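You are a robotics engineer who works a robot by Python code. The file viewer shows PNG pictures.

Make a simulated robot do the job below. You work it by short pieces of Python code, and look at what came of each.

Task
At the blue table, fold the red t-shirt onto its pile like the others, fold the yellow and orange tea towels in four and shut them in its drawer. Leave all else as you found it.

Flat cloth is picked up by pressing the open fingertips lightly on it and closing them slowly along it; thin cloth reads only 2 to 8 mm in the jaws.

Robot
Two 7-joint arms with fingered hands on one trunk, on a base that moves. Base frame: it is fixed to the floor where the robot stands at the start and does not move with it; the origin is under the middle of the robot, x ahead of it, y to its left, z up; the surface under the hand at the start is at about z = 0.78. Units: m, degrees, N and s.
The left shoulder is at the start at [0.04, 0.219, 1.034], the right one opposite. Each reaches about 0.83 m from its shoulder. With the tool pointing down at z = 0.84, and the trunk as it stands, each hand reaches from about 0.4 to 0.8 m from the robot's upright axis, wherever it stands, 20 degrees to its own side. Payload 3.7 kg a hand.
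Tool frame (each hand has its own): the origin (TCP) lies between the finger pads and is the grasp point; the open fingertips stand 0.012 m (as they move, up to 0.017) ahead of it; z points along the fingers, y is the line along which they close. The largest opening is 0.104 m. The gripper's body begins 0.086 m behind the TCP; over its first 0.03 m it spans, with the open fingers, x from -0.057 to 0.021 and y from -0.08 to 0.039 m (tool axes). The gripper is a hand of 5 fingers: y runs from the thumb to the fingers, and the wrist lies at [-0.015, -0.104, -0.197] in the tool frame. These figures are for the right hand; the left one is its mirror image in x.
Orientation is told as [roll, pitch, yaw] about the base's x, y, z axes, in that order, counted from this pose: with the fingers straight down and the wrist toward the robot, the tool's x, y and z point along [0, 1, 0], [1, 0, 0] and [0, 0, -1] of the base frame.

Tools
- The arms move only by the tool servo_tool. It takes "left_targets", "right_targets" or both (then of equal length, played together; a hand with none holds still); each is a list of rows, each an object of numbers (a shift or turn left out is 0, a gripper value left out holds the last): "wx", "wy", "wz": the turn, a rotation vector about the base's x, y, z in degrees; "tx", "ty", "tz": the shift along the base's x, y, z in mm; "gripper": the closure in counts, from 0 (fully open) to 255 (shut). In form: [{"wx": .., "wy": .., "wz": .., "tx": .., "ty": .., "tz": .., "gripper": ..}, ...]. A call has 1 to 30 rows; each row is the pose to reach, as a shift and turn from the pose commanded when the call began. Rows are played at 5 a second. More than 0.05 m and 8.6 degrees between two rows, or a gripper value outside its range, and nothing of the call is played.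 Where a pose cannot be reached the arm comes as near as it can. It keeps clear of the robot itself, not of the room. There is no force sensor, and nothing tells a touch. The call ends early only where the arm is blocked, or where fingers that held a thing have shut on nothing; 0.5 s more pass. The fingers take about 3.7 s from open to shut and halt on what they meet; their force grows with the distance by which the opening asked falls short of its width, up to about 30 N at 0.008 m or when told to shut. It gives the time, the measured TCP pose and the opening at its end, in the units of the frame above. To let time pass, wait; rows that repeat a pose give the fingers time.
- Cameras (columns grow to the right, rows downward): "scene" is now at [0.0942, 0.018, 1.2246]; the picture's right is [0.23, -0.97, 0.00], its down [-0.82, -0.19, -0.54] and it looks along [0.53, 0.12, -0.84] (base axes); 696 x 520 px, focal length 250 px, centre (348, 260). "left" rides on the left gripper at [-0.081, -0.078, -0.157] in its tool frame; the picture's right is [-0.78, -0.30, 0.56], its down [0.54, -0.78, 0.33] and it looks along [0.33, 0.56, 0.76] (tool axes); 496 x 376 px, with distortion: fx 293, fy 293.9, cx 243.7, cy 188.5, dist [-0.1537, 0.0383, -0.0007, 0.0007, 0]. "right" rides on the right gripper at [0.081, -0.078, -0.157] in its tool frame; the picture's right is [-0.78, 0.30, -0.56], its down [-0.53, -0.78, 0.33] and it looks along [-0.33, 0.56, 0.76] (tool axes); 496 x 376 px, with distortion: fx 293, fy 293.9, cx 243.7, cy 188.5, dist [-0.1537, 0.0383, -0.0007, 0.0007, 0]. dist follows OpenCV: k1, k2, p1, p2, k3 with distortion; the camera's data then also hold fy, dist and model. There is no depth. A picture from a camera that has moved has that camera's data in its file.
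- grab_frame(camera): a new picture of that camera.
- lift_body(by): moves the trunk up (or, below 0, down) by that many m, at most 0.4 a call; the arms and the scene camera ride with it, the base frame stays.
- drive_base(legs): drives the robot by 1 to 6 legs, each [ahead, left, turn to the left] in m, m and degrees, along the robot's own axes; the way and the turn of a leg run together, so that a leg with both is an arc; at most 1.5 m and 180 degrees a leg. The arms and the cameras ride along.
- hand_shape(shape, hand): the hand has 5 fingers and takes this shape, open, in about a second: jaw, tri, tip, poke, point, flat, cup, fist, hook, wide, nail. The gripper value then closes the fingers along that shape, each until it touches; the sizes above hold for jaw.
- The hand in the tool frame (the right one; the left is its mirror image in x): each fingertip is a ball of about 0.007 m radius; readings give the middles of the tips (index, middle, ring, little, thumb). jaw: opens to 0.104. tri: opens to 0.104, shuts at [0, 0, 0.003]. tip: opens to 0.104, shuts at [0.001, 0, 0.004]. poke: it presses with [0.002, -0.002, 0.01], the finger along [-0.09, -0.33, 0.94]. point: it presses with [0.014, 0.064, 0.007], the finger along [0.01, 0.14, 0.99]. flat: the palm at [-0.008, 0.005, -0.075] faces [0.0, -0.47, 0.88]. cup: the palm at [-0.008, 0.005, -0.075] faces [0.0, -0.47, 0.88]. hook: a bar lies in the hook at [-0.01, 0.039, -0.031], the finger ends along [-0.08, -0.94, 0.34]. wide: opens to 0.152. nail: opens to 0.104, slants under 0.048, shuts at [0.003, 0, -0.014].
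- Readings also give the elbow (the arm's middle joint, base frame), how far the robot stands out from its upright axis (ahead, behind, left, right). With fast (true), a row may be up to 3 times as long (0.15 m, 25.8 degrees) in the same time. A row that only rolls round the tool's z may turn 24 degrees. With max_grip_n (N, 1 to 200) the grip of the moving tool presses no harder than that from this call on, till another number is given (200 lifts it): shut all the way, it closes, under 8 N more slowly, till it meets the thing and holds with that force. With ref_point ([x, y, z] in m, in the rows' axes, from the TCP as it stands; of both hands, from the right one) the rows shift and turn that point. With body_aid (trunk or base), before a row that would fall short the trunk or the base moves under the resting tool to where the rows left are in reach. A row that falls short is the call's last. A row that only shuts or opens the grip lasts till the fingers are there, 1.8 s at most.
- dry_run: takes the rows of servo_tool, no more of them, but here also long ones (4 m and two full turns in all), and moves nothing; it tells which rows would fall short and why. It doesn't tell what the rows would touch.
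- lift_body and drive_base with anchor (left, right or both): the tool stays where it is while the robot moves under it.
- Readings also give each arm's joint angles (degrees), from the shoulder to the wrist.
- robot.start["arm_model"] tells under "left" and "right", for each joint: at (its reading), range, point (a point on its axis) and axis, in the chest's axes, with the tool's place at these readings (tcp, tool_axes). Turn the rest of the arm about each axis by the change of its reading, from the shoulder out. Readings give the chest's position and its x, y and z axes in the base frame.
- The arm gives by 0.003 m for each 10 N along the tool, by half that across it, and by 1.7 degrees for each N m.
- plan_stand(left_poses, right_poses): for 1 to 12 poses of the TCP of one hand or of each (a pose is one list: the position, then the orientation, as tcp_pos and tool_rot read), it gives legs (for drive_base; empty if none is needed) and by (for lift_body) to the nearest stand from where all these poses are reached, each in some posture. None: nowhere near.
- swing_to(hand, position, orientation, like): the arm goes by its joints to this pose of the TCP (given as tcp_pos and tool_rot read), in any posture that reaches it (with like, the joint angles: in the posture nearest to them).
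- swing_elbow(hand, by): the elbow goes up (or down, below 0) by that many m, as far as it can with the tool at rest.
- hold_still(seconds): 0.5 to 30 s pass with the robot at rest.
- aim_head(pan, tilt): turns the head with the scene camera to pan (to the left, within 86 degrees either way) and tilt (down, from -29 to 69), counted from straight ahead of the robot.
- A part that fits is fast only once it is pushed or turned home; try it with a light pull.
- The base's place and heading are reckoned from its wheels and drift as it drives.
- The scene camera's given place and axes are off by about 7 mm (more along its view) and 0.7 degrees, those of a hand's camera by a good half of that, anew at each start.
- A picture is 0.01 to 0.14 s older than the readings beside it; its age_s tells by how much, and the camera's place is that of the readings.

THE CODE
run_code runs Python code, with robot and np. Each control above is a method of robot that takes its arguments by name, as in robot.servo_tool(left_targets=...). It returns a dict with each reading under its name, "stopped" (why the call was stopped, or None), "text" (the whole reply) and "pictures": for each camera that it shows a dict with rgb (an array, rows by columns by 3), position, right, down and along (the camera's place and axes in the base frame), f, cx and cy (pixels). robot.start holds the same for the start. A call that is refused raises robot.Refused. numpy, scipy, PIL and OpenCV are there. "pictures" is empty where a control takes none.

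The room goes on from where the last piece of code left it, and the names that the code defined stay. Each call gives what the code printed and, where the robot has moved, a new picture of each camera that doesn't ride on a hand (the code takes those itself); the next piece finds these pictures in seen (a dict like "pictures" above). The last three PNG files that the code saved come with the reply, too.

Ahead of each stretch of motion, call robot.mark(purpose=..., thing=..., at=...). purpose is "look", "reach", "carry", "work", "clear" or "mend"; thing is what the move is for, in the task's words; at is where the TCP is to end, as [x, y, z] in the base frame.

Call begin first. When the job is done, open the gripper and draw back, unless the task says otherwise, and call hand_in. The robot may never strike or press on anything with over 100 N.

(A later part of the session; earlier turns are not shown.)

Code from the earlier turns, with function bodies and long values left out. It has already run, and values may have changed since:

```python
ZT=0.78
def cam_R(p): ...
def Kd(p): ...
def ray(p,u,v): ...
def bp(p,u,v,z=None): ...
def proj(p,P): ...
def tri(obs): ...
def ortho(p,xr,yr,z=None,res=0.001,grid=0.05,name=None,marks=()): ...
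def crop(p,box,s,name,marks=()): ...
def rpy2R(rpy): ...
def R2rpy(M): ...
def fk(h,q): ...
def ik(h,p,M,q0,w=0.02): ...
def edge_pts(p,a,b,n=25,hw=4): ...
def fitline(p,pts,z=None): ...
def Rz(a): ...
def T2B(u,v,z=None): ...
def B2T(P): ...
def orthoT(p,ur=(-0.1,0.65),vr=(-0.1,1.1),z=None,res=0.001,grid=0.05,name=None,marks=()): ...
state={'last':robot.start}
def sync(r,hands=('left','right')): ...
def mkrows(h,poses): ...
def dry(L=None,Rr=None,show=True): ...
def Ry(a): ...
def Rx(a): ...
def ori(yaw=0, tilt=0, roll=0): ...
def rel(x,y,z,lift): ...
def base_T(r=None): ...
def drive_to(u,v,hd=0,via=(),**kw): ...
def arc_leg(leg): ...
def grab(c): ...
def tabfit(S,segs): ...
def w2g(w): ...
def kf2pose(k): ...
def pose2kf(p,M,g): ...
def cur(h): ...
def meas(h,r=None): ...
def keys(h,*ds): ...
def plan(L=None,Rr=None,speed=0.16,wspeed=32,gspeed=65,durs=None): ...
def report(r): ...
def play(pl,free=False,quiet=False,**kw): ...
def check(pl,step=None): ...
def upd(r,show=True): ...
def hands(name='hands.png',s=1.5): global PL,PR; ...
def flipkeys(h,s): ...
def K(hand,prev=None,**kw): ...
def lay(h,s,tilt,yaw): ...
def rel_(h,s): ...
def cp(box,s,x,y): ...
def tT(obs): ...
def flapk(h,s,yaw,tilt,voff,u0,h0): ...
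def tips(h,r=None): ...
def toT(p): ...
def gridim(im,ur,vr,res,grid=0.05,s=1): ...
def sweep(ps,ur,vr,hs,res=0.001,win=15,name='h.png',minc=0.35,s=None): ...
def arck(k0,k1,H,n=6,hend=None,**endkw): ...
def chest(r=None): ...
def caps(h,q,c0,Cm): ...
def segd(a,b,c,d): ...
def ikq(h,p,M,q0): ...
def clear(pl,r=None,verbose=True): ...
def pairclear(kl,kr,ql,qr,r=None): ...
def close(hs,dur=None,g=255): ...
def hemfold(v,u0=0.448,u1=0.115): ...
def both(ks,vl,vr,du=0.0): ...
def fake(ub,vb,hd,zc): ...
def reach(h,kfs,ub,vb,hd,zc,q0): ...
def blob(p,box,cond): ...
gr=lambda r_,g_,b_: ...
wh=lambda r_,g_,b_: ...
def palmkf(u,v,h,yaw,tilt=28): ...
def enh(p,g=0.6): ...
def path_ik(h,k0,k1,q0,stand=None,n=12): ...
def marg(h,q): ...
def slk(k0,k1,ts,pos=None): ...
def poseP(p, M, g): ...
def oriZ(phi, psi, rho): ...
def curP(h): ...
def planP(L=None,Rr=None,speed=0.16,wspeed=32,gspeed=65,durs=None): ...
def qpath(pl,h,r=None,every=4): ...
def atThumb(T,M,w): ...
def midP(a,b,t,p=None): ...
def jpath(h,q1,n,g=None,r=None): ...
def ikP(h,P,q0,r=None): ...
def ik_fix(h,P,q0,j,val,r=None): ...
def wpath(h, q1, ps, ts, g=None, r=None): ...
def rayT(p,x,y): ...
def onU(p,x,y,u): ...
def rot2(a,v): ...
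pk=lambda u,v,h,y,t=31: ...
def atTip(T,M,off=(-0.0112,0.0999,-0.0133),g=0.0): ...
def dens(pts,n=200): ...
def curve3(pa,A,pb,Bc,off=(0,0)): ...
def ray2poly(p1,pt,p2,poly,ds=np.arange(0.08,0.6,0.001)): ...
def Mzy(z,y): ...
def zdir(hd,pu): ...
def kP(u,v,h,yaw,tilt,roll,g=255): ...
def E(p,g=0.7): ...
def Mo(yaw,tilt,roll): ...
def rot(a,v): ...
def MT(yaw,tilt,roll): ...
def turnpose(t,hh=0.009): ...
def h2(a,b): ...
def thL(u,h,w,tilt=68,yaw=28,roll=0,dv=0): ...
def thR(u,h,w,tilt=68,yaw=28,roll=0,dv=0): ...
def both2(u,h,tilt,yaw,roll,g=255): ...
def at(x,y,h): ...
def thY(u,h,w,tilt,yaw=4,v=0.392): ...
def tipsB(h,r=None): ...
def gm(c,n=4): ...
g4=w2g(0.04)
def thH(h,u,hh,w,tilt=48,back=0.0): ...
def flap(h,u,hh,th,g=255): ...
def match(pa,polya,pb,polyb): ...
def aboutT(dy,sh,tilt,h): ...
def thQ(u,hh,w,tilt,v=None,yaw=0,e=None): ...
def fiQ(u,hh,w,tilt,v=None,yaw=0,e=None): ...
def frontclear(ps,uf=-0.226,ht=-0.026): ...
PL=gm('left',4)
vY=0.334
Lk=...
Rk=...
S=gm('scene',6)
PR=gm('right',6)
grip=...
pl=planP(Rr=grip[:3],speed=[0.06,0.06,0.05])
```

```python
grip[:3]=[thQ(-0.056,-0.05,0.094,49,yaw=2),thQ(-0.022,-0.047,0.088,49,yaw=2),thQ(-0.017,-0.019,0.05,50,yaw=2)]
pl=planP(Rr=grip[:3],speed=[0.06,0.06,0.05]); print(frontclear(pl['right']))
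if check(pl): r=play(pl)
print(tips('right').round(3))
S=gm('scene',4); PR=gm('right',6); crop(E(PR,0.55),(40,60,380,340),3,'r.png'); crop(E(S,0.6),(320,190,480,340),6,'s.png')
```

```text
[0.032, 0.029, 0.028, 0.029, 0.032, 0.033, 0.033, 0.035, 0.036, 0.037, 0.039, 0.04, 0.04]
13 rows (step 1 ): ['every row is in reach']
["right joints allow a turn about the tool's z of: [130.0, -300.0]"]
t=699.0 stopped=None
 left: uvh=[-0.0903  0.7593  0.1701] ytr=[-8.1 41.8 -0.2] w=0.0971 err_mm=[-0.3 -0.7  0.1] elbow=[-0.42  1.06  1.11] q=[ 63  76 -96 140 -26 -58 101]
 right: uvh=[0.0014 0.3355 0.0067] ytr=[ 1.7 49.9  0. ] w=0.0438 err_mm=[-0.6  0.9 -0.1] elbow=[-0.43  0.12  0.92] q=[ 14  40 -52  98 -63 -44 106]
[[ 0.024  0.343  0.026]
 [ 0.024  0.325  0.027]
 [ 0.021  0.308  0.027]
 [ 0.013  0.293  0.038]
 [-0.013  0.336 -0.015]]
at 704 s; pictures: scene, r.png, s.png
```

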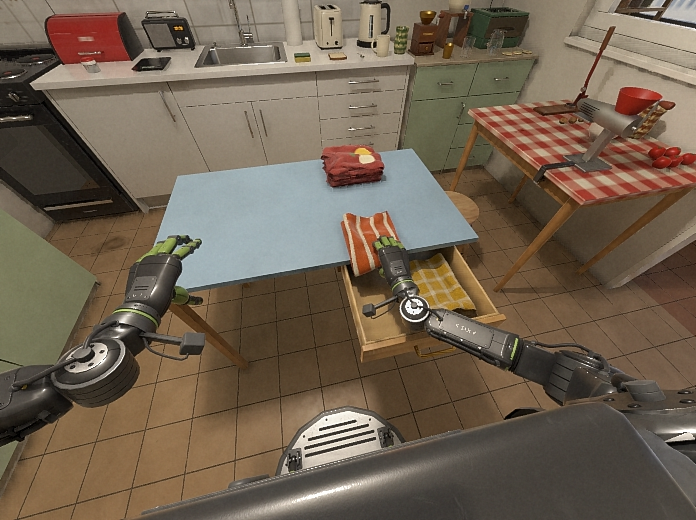

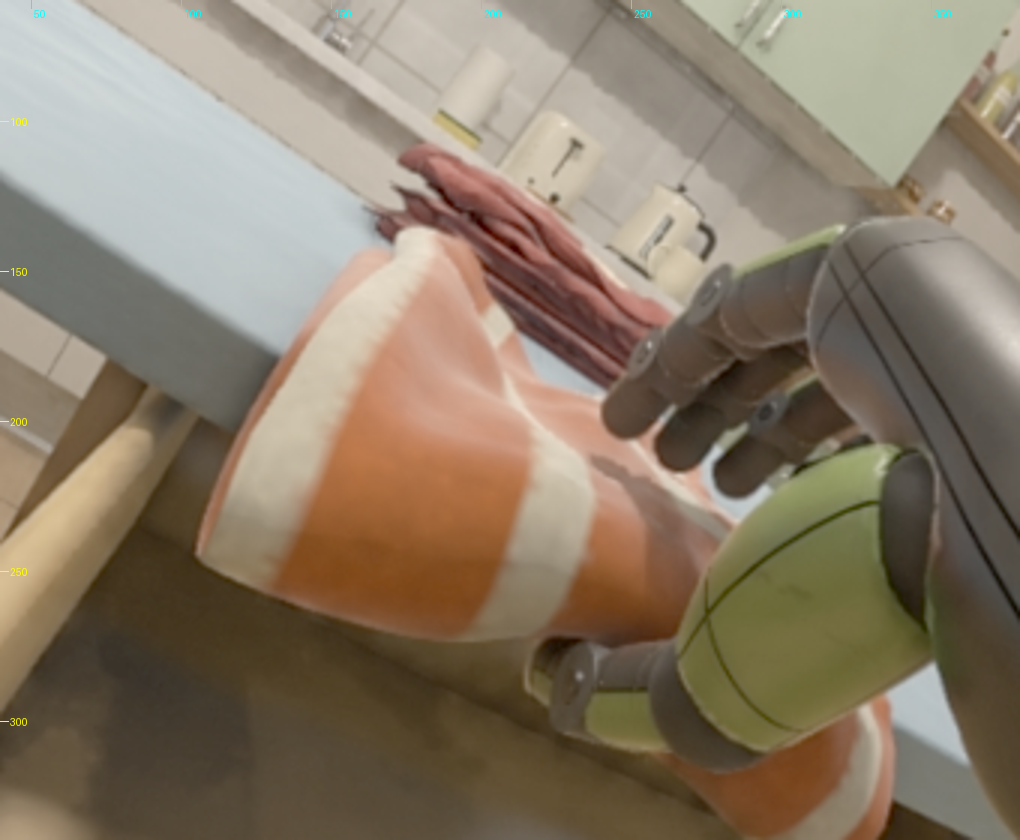

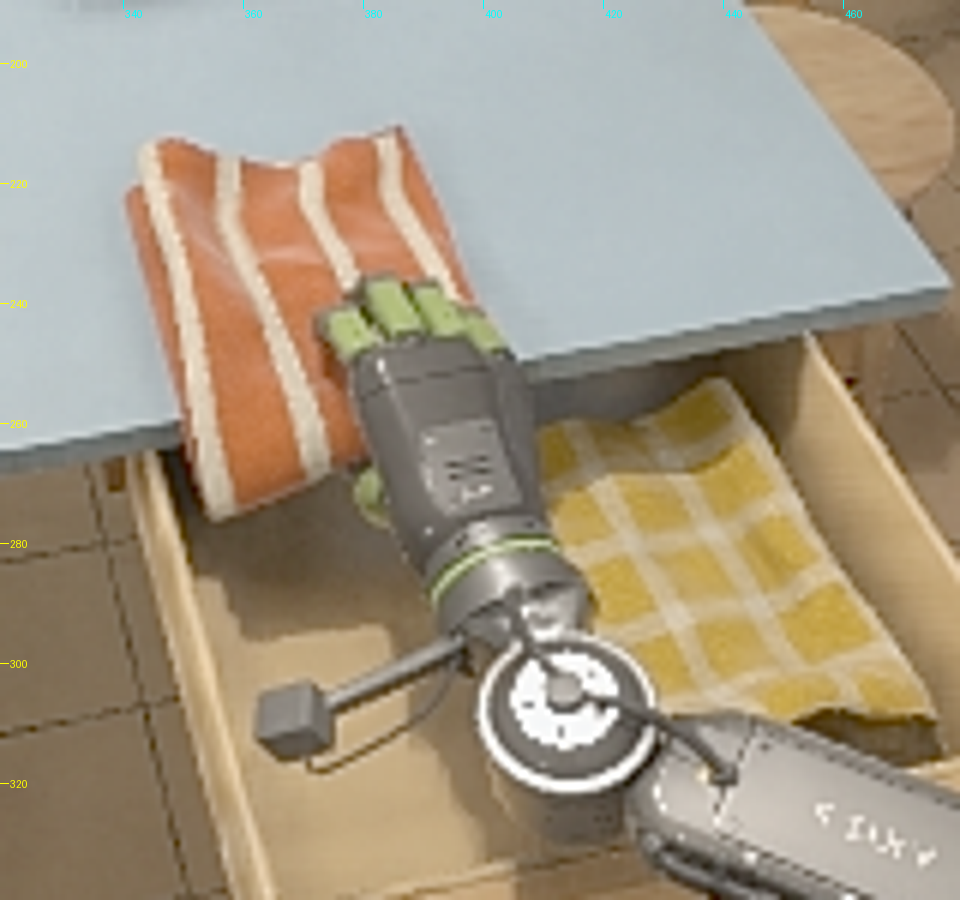

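```python
pl=planP(Rr=grip[3:]+[grip[-1]],durs=[0.7,0.8,0.4,0.2])
r=play(pl)
print(tips('right').round(3), r['right_fingertips'])
S=gm('scene',4); PR=gm('right',4); crop(E(PR,0.55),(40,60,400,376),3,'r.png'); crop(E(S,0.6),(320,190,480,340),6,'s.png')
```

```text
["right joints allow a turn about the tool's z of: [130.0, -300.0]"]
t=708.8 stopped=None
 left: uvh=[-0.0904  0.7594  0.1702] ytr=[-8.1 41.8 -0.2] w=0.0971 err_mm=[-0.4 -0.6  0.2] elbow=[-0.42  1.06  1.11] q=[ 63  76 -96 140 -26 -58 101]
 right: uvh=[3.000e-04 3.349e-01 1.720e-02] ytr=[ 1.8 49.9  0. ] w=0.0075 err_mm=[-1.1  1.1 -0. ] elbow=[-0.43  0.12  0.92] q=[ 14  41 -51 100 -61 -44 104]
[[ 0.011  0.345  0.024]
 [ 0.012  0.324  0.024]
 [ 0.007  0.307  0.022]
 [-0.001  0.291  0.032]
 [-0.002  0.339  0.016]] [[0.01, 0.0129, 0.004], [-0.0111, 0.0127, 0.0038], [-0.0279, 0.0076, 0.0009], [-0.0438, 0.0099, -0.0119], [0.0044, -0.002, -0.0011]]
at 713 s; pictures: scene, r.png, s.png
```

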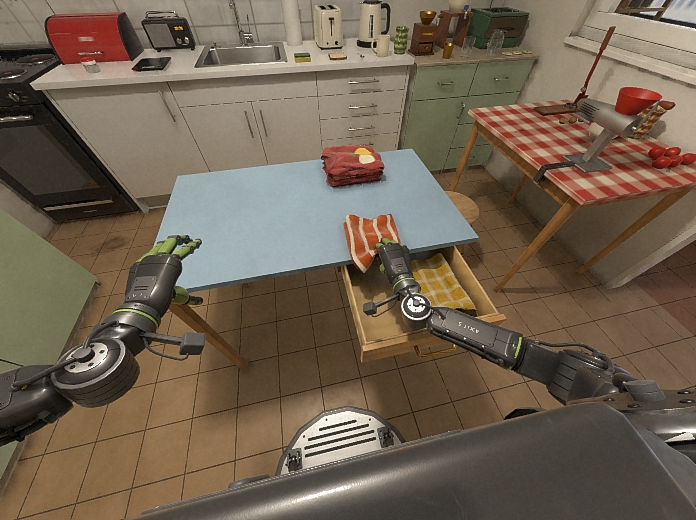

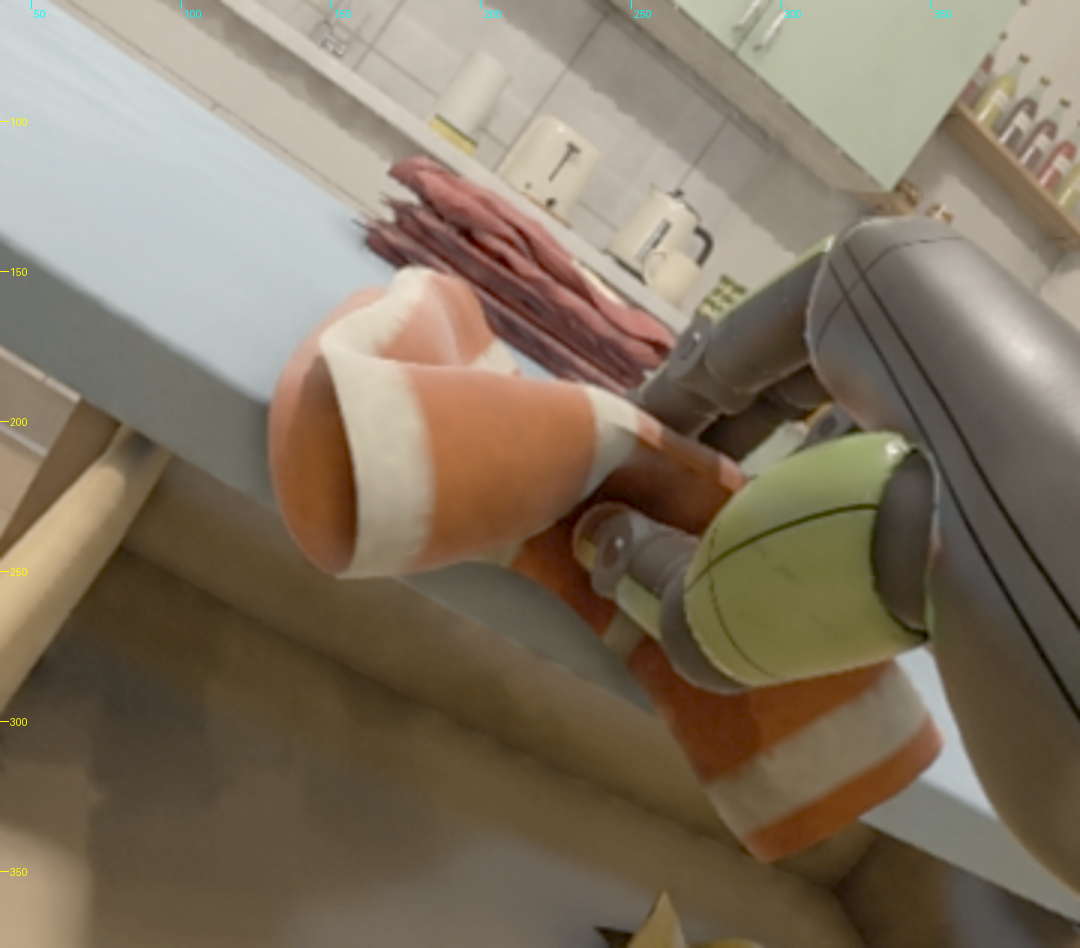

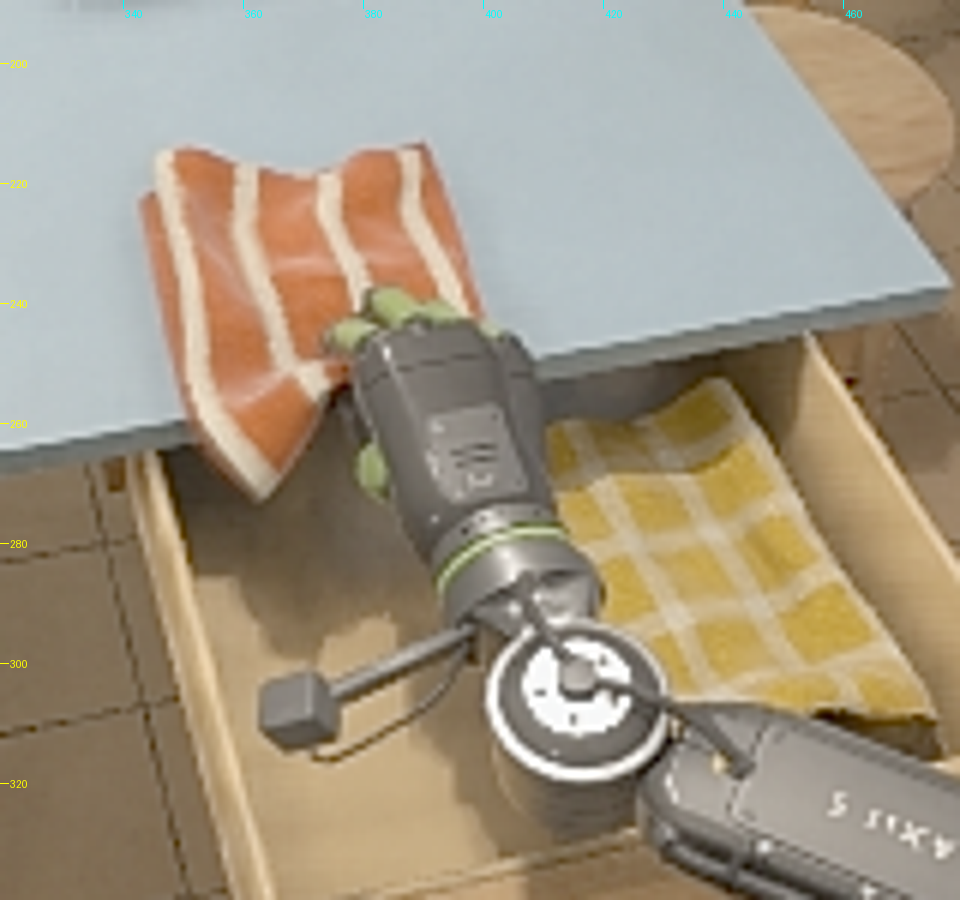

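```python
pull=[kP(u,v,hh,2,tl,0) for u,v,hh,tl in [(-0.03,0.335,0.006,47),(-0.058,0.336,-0.018,40)]]
pl=planP(Rr=pull,speed=0.06); print(frontclear(pl['right']))
if check(pl):
    robot.mark(purpose='carry',thing='orange tea towel',at=list(T2B(-0.135,0.336,ZT-0.086))); r=play(pl)
S=gm('scene',4); PR=gm('right',4); crop(E(PR,0.55),(40,40,400,376),3,'r.png'); crop(E(S,0.6),(320,200,480,350),6,'s.png')
```

```text
[0.049, 0.049, 0.049, 0.05, 0.049, 0.048]
6 rows (step 1 ): ['every row is in reach']
["right joints allow a turn about the tool's z of: [130.0, -120.0]"]
t=716.4 stopped=None
 left: uvh=[-0.0906  0.7593  0.1703] ytr=[-8.1 41.8 -0.2] w=0.0971 err_mm=[-0.6 -0.7  0.3] elbow=[-0.42  1.06  1.11] q=[ 63  76 -96 140 -26 -58 101]
 right: uvh=[-0.0591  0.3368 -0.0184] ytr=[ 1.9 40.1 -0.1] w=0.0055 err_mm=[-1.1  0.8 -0.4] elbow=[-0.45  0.1   0.93] q=[  9  45 -54 108 -50 -48  96]
at 720 s; pictures: scene, r.png, s.png
```

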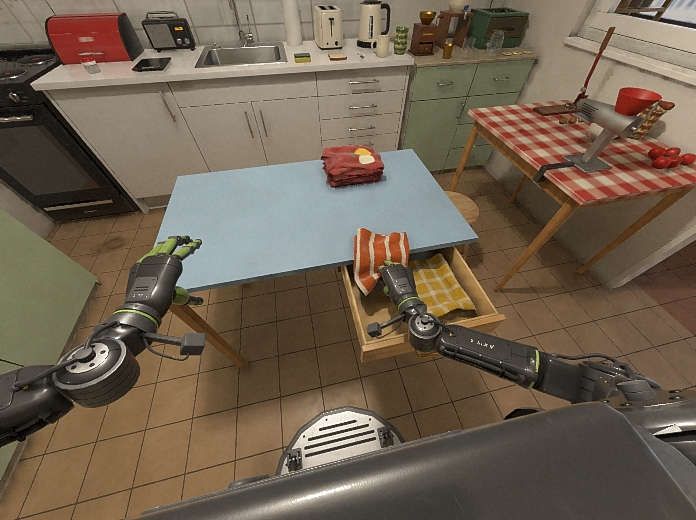

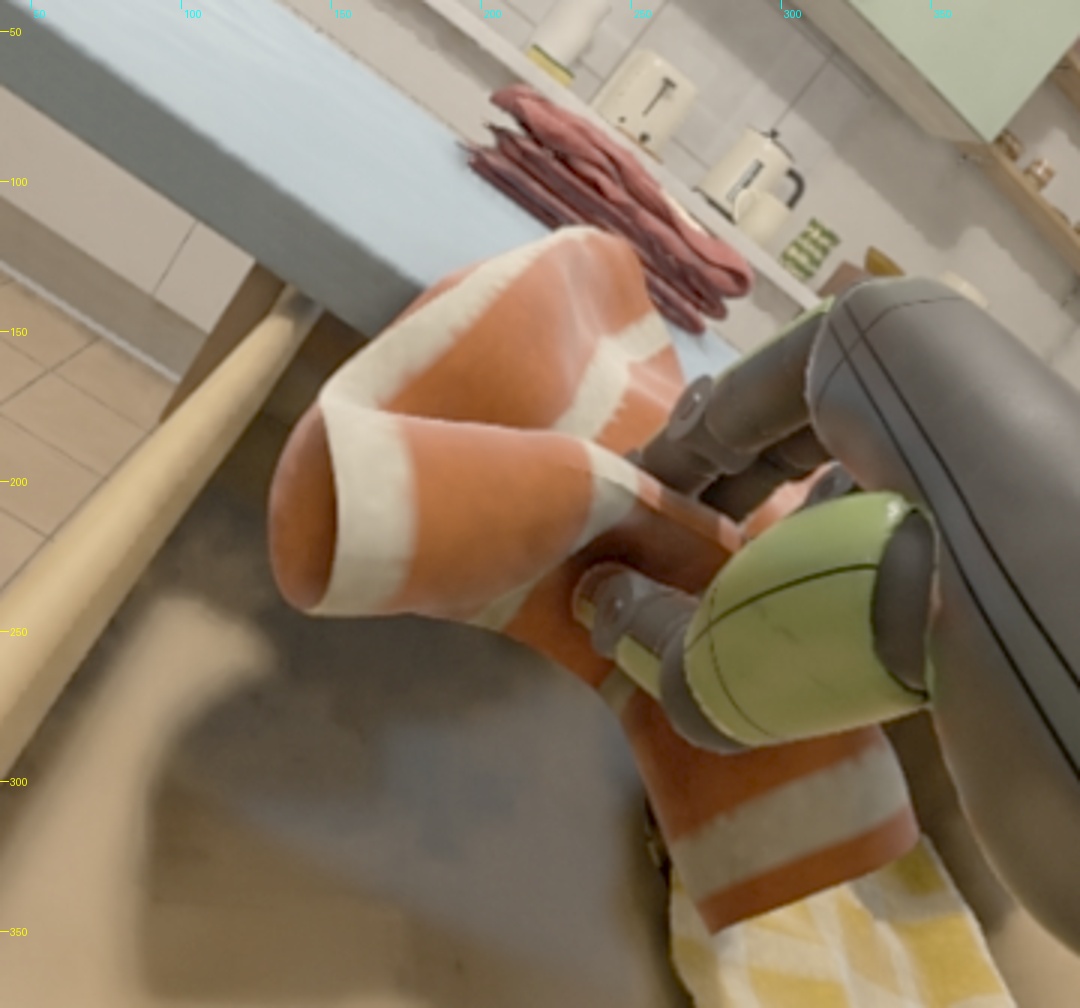

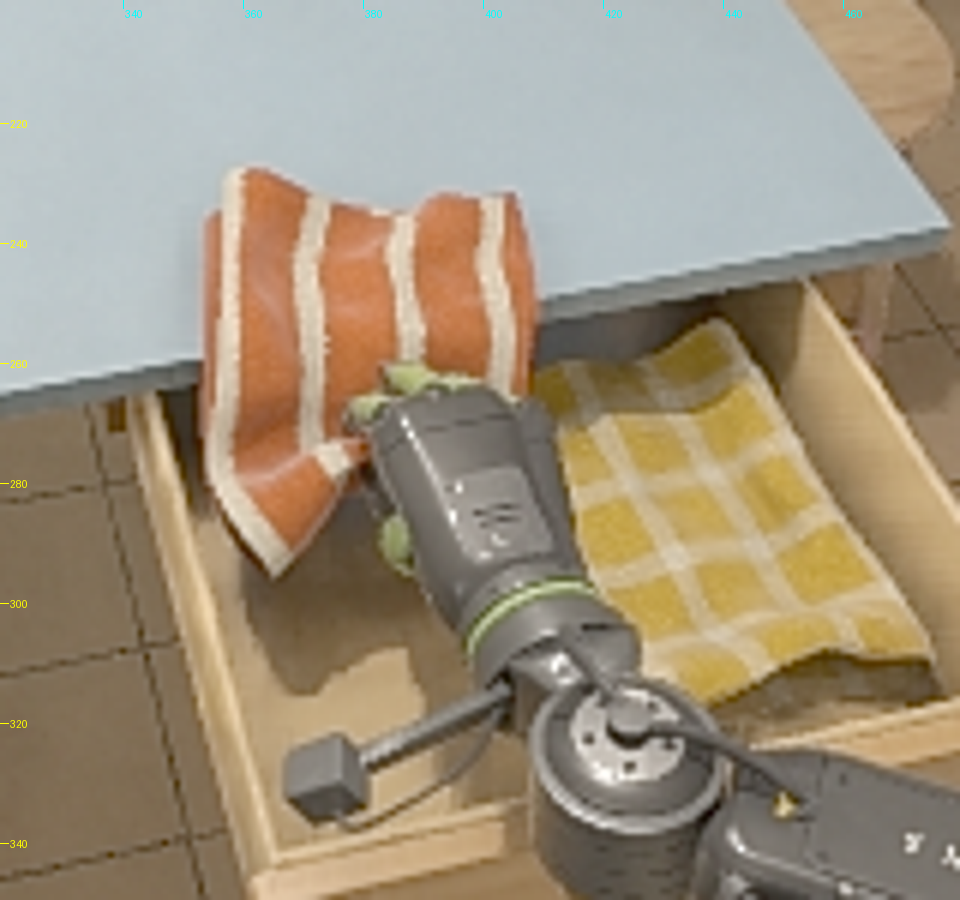

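```python
P=B2T(state['last']['right_tcp_pos'])-[0,0,ZT]
def onSphere(p,x,y,C,Rr):
    o,d=rayT(p,x,y); o=o-[0,0,ZT]; b=d@(o-C); disc=b*b-((o-C)@(o-C)-Rr*Rr)
    return [(o+d*(-b+s*np.sqrt(disc))).round(3).tolist() for s in (-1,1)] if disc>0 else ('miss',(o-d*b).round(3))
for Rr_ in (0.09,0.098): print('right corner',onSphere(PR,278,350,P,Rr_))
print('left corner',tT([(S,365.5,295.3),(PR,143,244)]),'left top',tT([(S,354.5,279),(PR,148,173)]))
print('tail',[B2T(bp(S,x,y,ZT+hh)).round(3) for x,y,hh in [(354,235.5,0.01),(405,232,0.005),(353,259,0.0),(409,249,0.0)]])
crop(E(grab('left'),0.6),(0,0,496,376),2,'l.png')
```

```text
right corner [[-0.149, 0.338, -0.013], [-0.079, 0.267, -0.072]]
right corner [[-0.156, 0.346, -0.007], [-0.072, 0.26, -0.077]]
left corner (array([-0.1116,  0.3975, -0.0253]), array([0.0008, 0.0008])) left top (array([-0.0565,  0.4139, -0.0187]), array([0.0031, 0.0031]))
tail [array([0.083, 0.387, 0.79 ]), array([0.069, 0.223, 0.785]), array([0.001, 0.409, 0.78 ]), array([0.003, 0.234, 0.78 ])]
at 722 s; pictures: l.png
```

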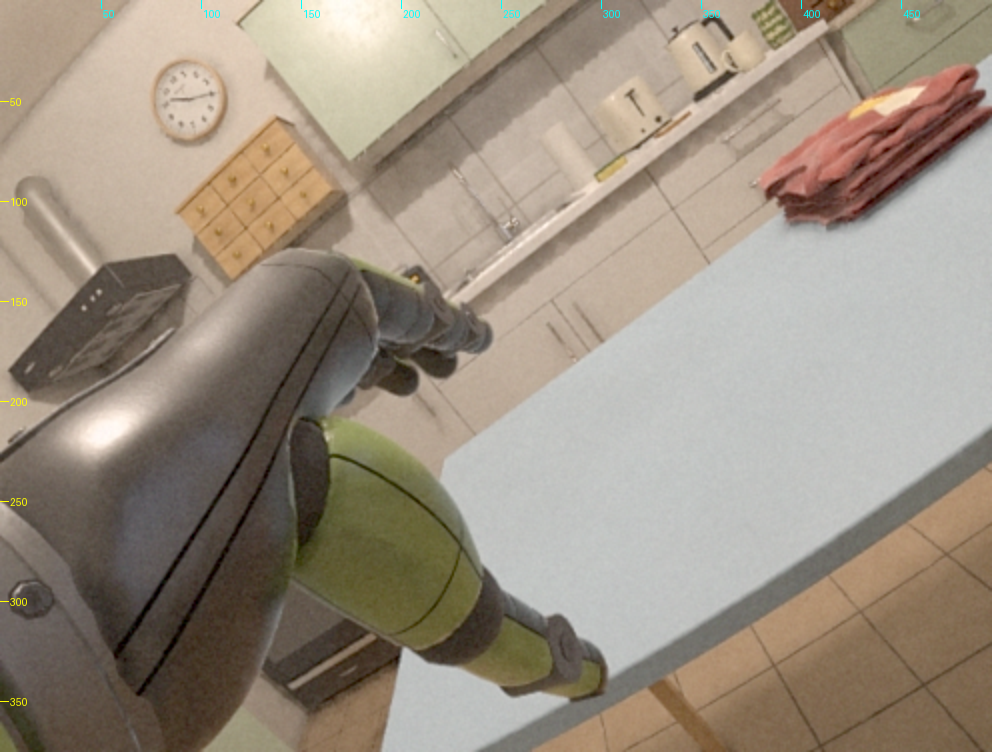

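```python
def rp(u,v,hh,yaw,tilt,rx,g=255): return poseP([u,v,hh],Rx(rx)@MT(yaw,tilt,0),g)
pull=[rp(-0.079,0.343,-0.029,6,35,-8),rp(-0.10,0.346,-0.041,8,29,-12)]
pl=planP(Rr=pull,speed=0.05,wspeed=18); print(frontclear(pl['right']))
cam=lambda p:(B2T(p[0]+p[1]@np.array([0.081,-0.078,-0.157]))-[0,0,ZT]).round(3)
print([cam(p) for p in pull])
if check(pl): r=play(pl)
S=gm('scene',4); PR=gm('right',4); crop(E(PR,0.55),(40,20,400,376),3,'r.png'); crop(E(S,0.6),(320,210,480,360),6,'s.png')
```

```text
[0.048, 0.048, 0.048, 0.045, 0.042, 0.04]
[array([-0.241,  0.419,  0.045]), array([-0.254,  0.425,  0.044])]
6 rows (step 1 ): ['every row is in reach']
["right joints allow a turn about the tool's z of: [130.0, -90.0]"]
t=726.3 stopped=None
 left: uvh=[-0.0905  0.7593  0.1702] ytr=[-8.1 41.8 -0.2] w=0.0971 err_mm=[-0.5 -0.7  0.2] elbow=[-0.42  1.06  1.11] q=[ 63  76 -96 140 -26 -58 101]
 right: uvh=[-0.101   0.3468 -0.0412] ytr=[ 14.1  26.6 -13.2] w=0.0052 err_mm=[-1.   0.8 -0.2] elbow=[-0.44  0.09  0.94] q=[ 13  47 -60 115 -33 -55  73]
at 730 s; pictures: scene, r.png, s.png
```

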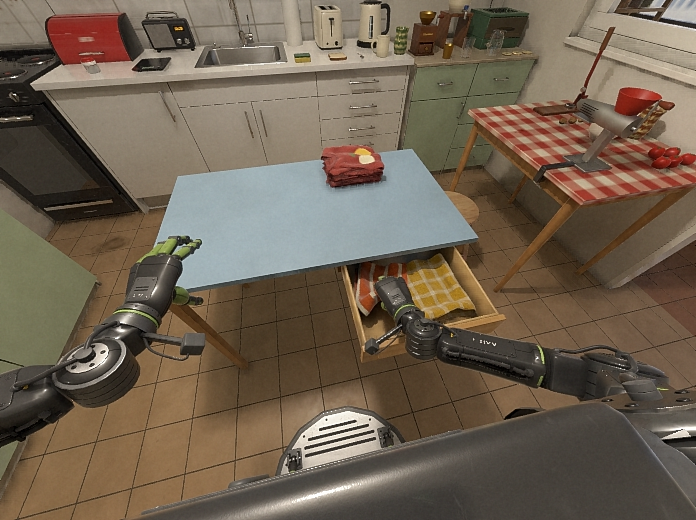

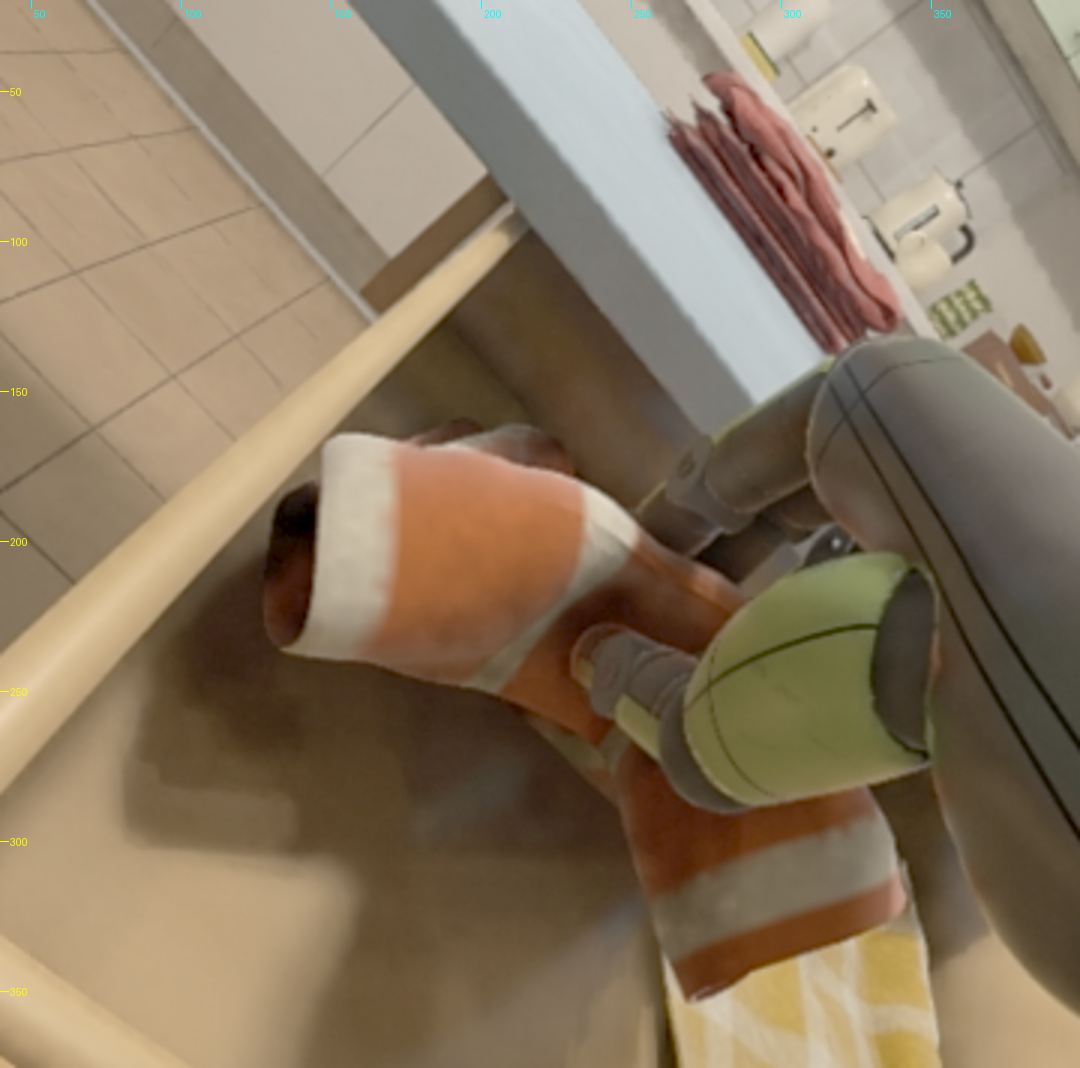

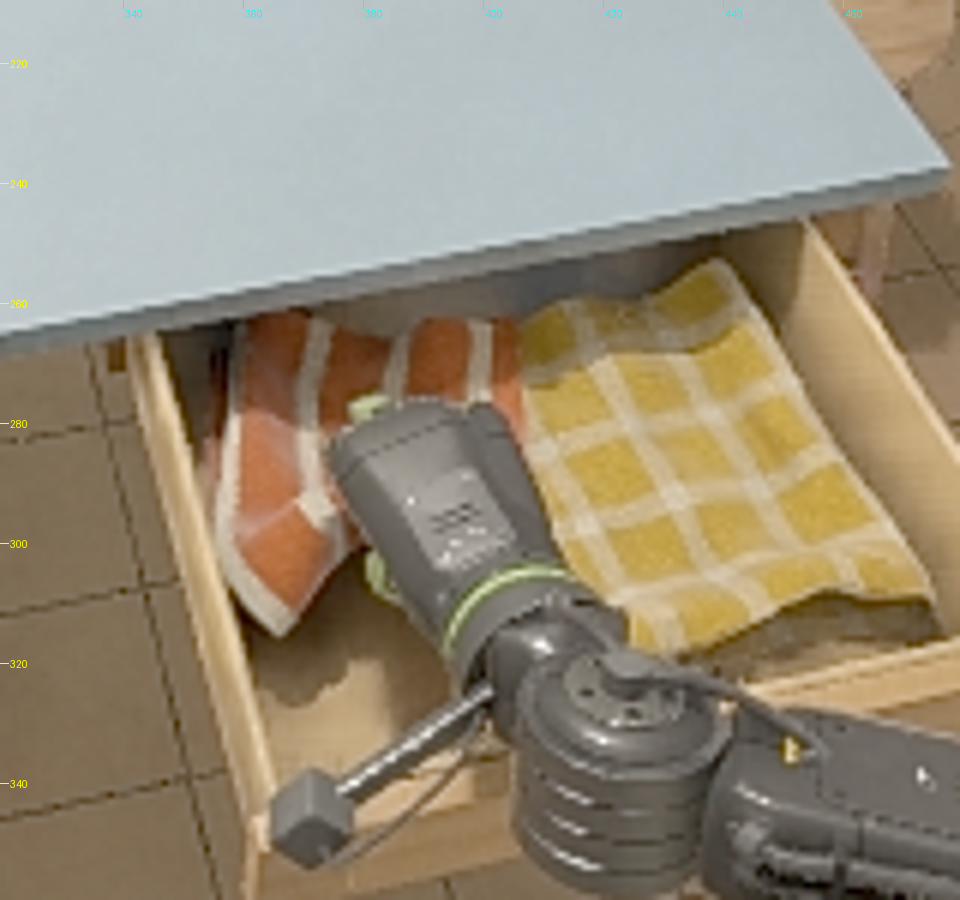

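```python
P=B2T(state['last']['right_tcp_pos'])-[0,0,ZT]
for Rr_ in (0.082,0.09,0.098): print('right corner',onSphere(PR,270,353,P,Rr_),'right far',onSphere(PR,341,320,P,Rr_))
print('left corner',tT([(S,366.3,315.3),(PR,134,236)]),'left top',tT([(S,355.5,299),(PR,149,165)]))
print('tail',[B2T(bp(S,x,y,ZT+hh)).round(3) for x,y,hh in [(355.5,268,-0.095),(405.5,263,-0.085),(385,266,-0.1),(353,285,-0.095)]])
for fin in [rp(-0.125,0.345,-0.06,8,22,-20),rp(-0.138,0.343,-0.078,8,16,-16),rp(-0.142,0.34,-0.086,8,13,-10),rp(-0.145,0.34,-0.086,8,11,-8)]:
    print(frontclear([fin]),cam(fin))
```

```text
right corner [[-0.181, 0.334, -0.028], [-0.135, 0.278, -0.071]] right far [[-0.166, 0.319, -0.0], [-0.127, 0.273, -0.018]]
right corner [[-0.189, 0.344, -0.021], [-0.127, 0.269, -0.078]] right far [[-0.177, 0.332, 0.005], [-0.117, 0.26, -0.023]]
right corner [[-0.195, 0.352, -0.015], [-0.121, 0.261, -0.084]] right far [[-0.185, 0.342, 0.008], [-0.108, 0.25, -0.026]]
left corner (array([-0.1578,  0.4054, -0.0523]), array([0.0011, 0.0011])) left top (array([-0.0995,  0.4221, -0.0577]), array([0.0009, 0.0009]))
tail [array([0.034, 0.391, 0.685]), array([0.012, 0.225, 0.695]), array([0.025, 0.291, 0.68 ]), array([-0.029,  0.414,  0.685])]
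[0.018] [-0.266  0.443  0.028]
[0.007] [-0.266  0.44   0.029]
[0.005] [-0.264  0.427  0.036]
[0.006] [-0.262  0.424  0.043]
at 730 s; pictures: none, as the robot has not moved
```

```python
pull=[rp(-0.118,0.336,-0.05,8,24,-17),rp(-0.131,0.335,-0.069,8,19,-17),rp(-0.137,0.336,-0.084,8,15,-10)]
pl=planP(Rr=pull,speed=0.04,wspeed=14); print(frontclear(pl['right']),[cam(p) for p in pull])
if check(pl): r=play(pl)
S=gm('scene',4); PR=gm('right',4); crop(E(PR,0.55),(40,20,400,376),3,'r.png'); crop(E(S,0.6),(320,220,480,370),6,'s.png')
```

```text
[0.037, 0.032, 0.026, 0.021, 0.017, 0.013, 0.01, 0.009, 0.008] [array([-0.263,  0.427,  0.039]), array([-0.266,  0.431,  0.03 ]), array([-0.263,  0.422,  0.034])]
9 rows (step 1 ): ['every row is in reach']
["right joints allow a turn about the tool's z of: [130.0, -80.0]"]
t=735.2 stopped=None
 left: uvh=[-0.0906  0.7594  0.1702] ytr=[-8.1 41.8 -0.2] w=0.0971 err_mm=[-0.6 -0.6  0.2] elbow=[-0.42  1.06  1.11] q=[ 63  76 -96 140 -26 -58 101]
 right: uvh=[-0.1378  0.3371 -0.0839] ytr=[ 10.6  13.4 -10.3] w=0.0052 err_mm=[-0.8  1.1  0.1] elbow=[-0.44  0.09  0.94] q=[ 14  48 -62 114 -18 -59  68]
at 739 s; pictures: scene, r.png, s.png
```

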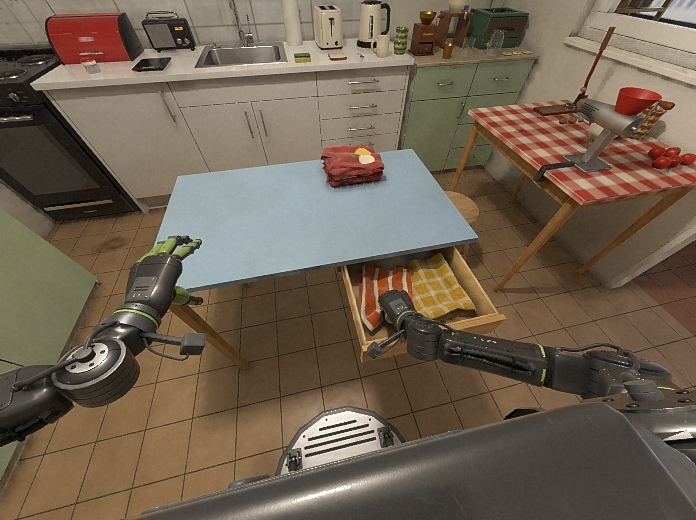

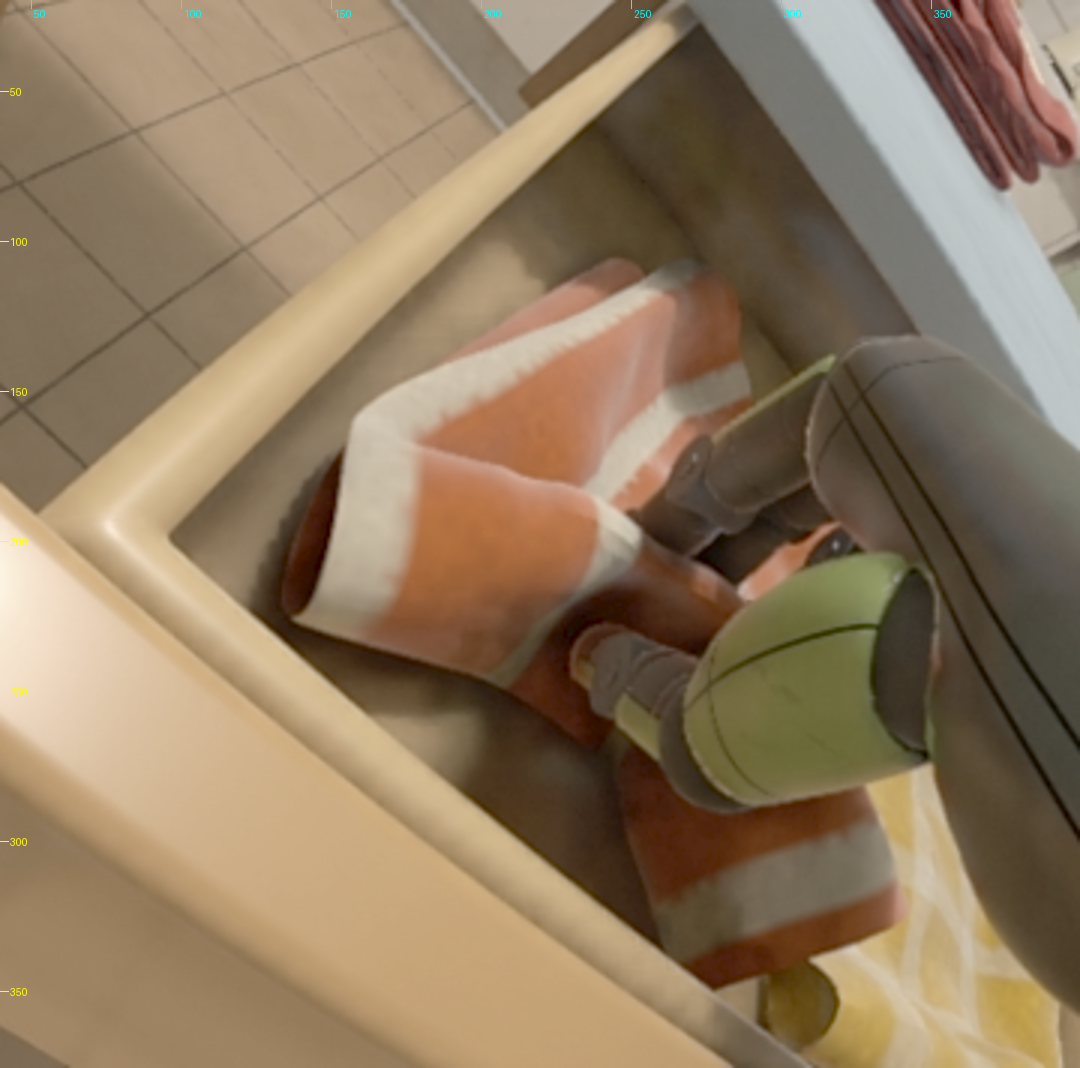

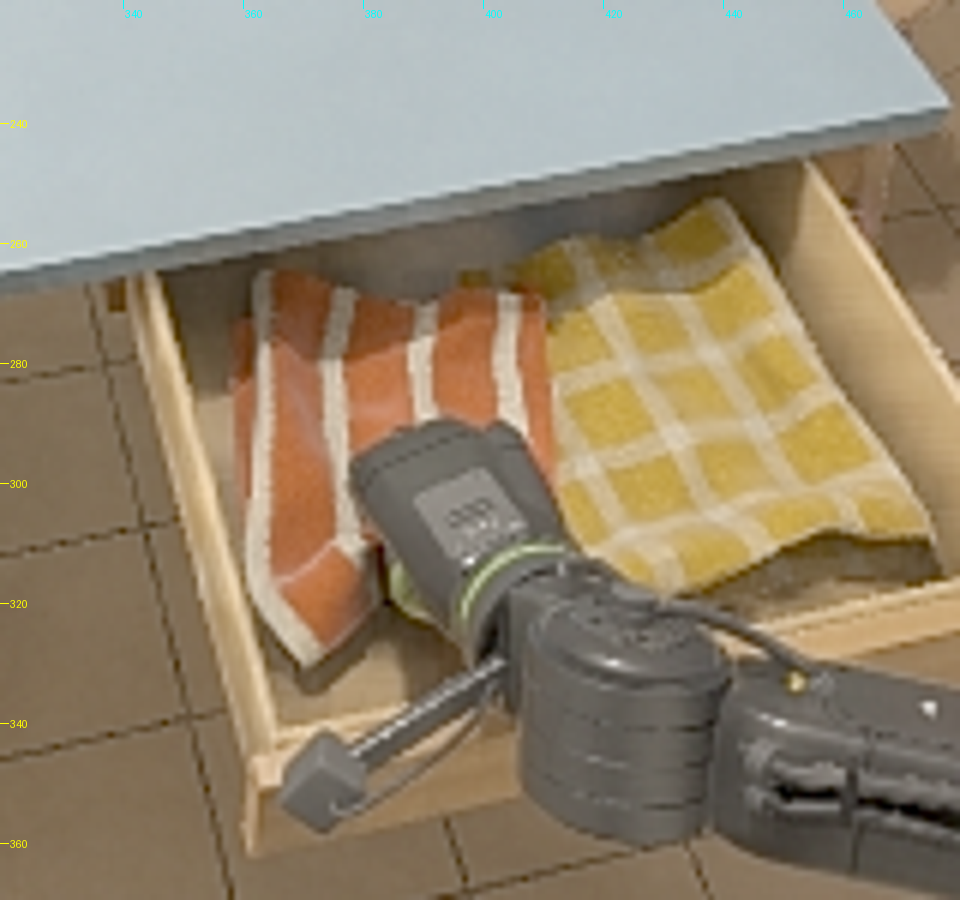

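```python
g2=w2g(0.028)
out=[rp(-0.133,0.336,-0.082,8,15,-9,w2g(0.018)),rp(-0.136,0.336,-0.062,8,15.5,-6,g2),rp(-0.151,0.336,-0.034,8,18,-2,g2),rp(-0.168,0.333,0.0,7,22,0,w2g(0.03)),rp(-0.178,0.32,0.04,6,28,0,w2g(0.03))]
pl=planP(Rr=out,speed=[0.04,0.05,0.07,0.1,0.12]); print(frontclear(pl['right'])); qpath(pl,'right')
if check(pl):
    robot.mark(purpose='clear',thing='orange tea towel',at=list(pl['right'][-1][0])); r=play(pl)
S=gm('scene',6); PR=gm('right',6); crop(E(PR,0.6),(0,0,496,376),2,'r.png'); crop(E(S,0.6),(330,220,510,370),6,'s.png')
orthoT(E(S),(-0.3,0.1),(0.03,0.5),ZT-0.1,0.0005,name='o.png')
```

```text
[0.009, 0.01, 0.011, 0.012, 0.011, 0.013, 0.013, 0.013, 0.018, 0.025, 0.04, 0.054]
right 3 [ 14.  49. -61. 114. -16. -57.  68.] 0.0 [-0.44  0.09  0.95]
right 7 [ 10.  56. -58. 124. -18. -55.  75.] 0.0 [-0.46  0.06  0.97]
right 11 [  0.  66. -53. 138. -33. -58.  87.] 0.0 [-0.49  0.03  1.02]
12 rows (step 1 ): ['every row is in reach']
["right joints allow a turn about the tool's z of: [110.0, -50.0]"]
t=744.2 stopped=None
 left: uvh=[-0.0908  0.7591  0.1704] ytr=[-8.1 41.8 -0.1] w=0.0971 err_mm=[-0.8 -0.9  0.4] elbow=[-0.42  1.06  1.11] q=[ 63  76 -96 140 -26 -58 101]
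 right: uvh=[-0.1796  0.3212  0.0392] ytr=[ 6.  27.8  0.1] w=0.0287 err_mm=[-1.6  1.2 -0.8] elbow=[-0.49  0.03  1.02] q=[  0  66 -53 138 -33 -58  87]
at 750 s; pictures: scene, r.png, s.png, o.png
```

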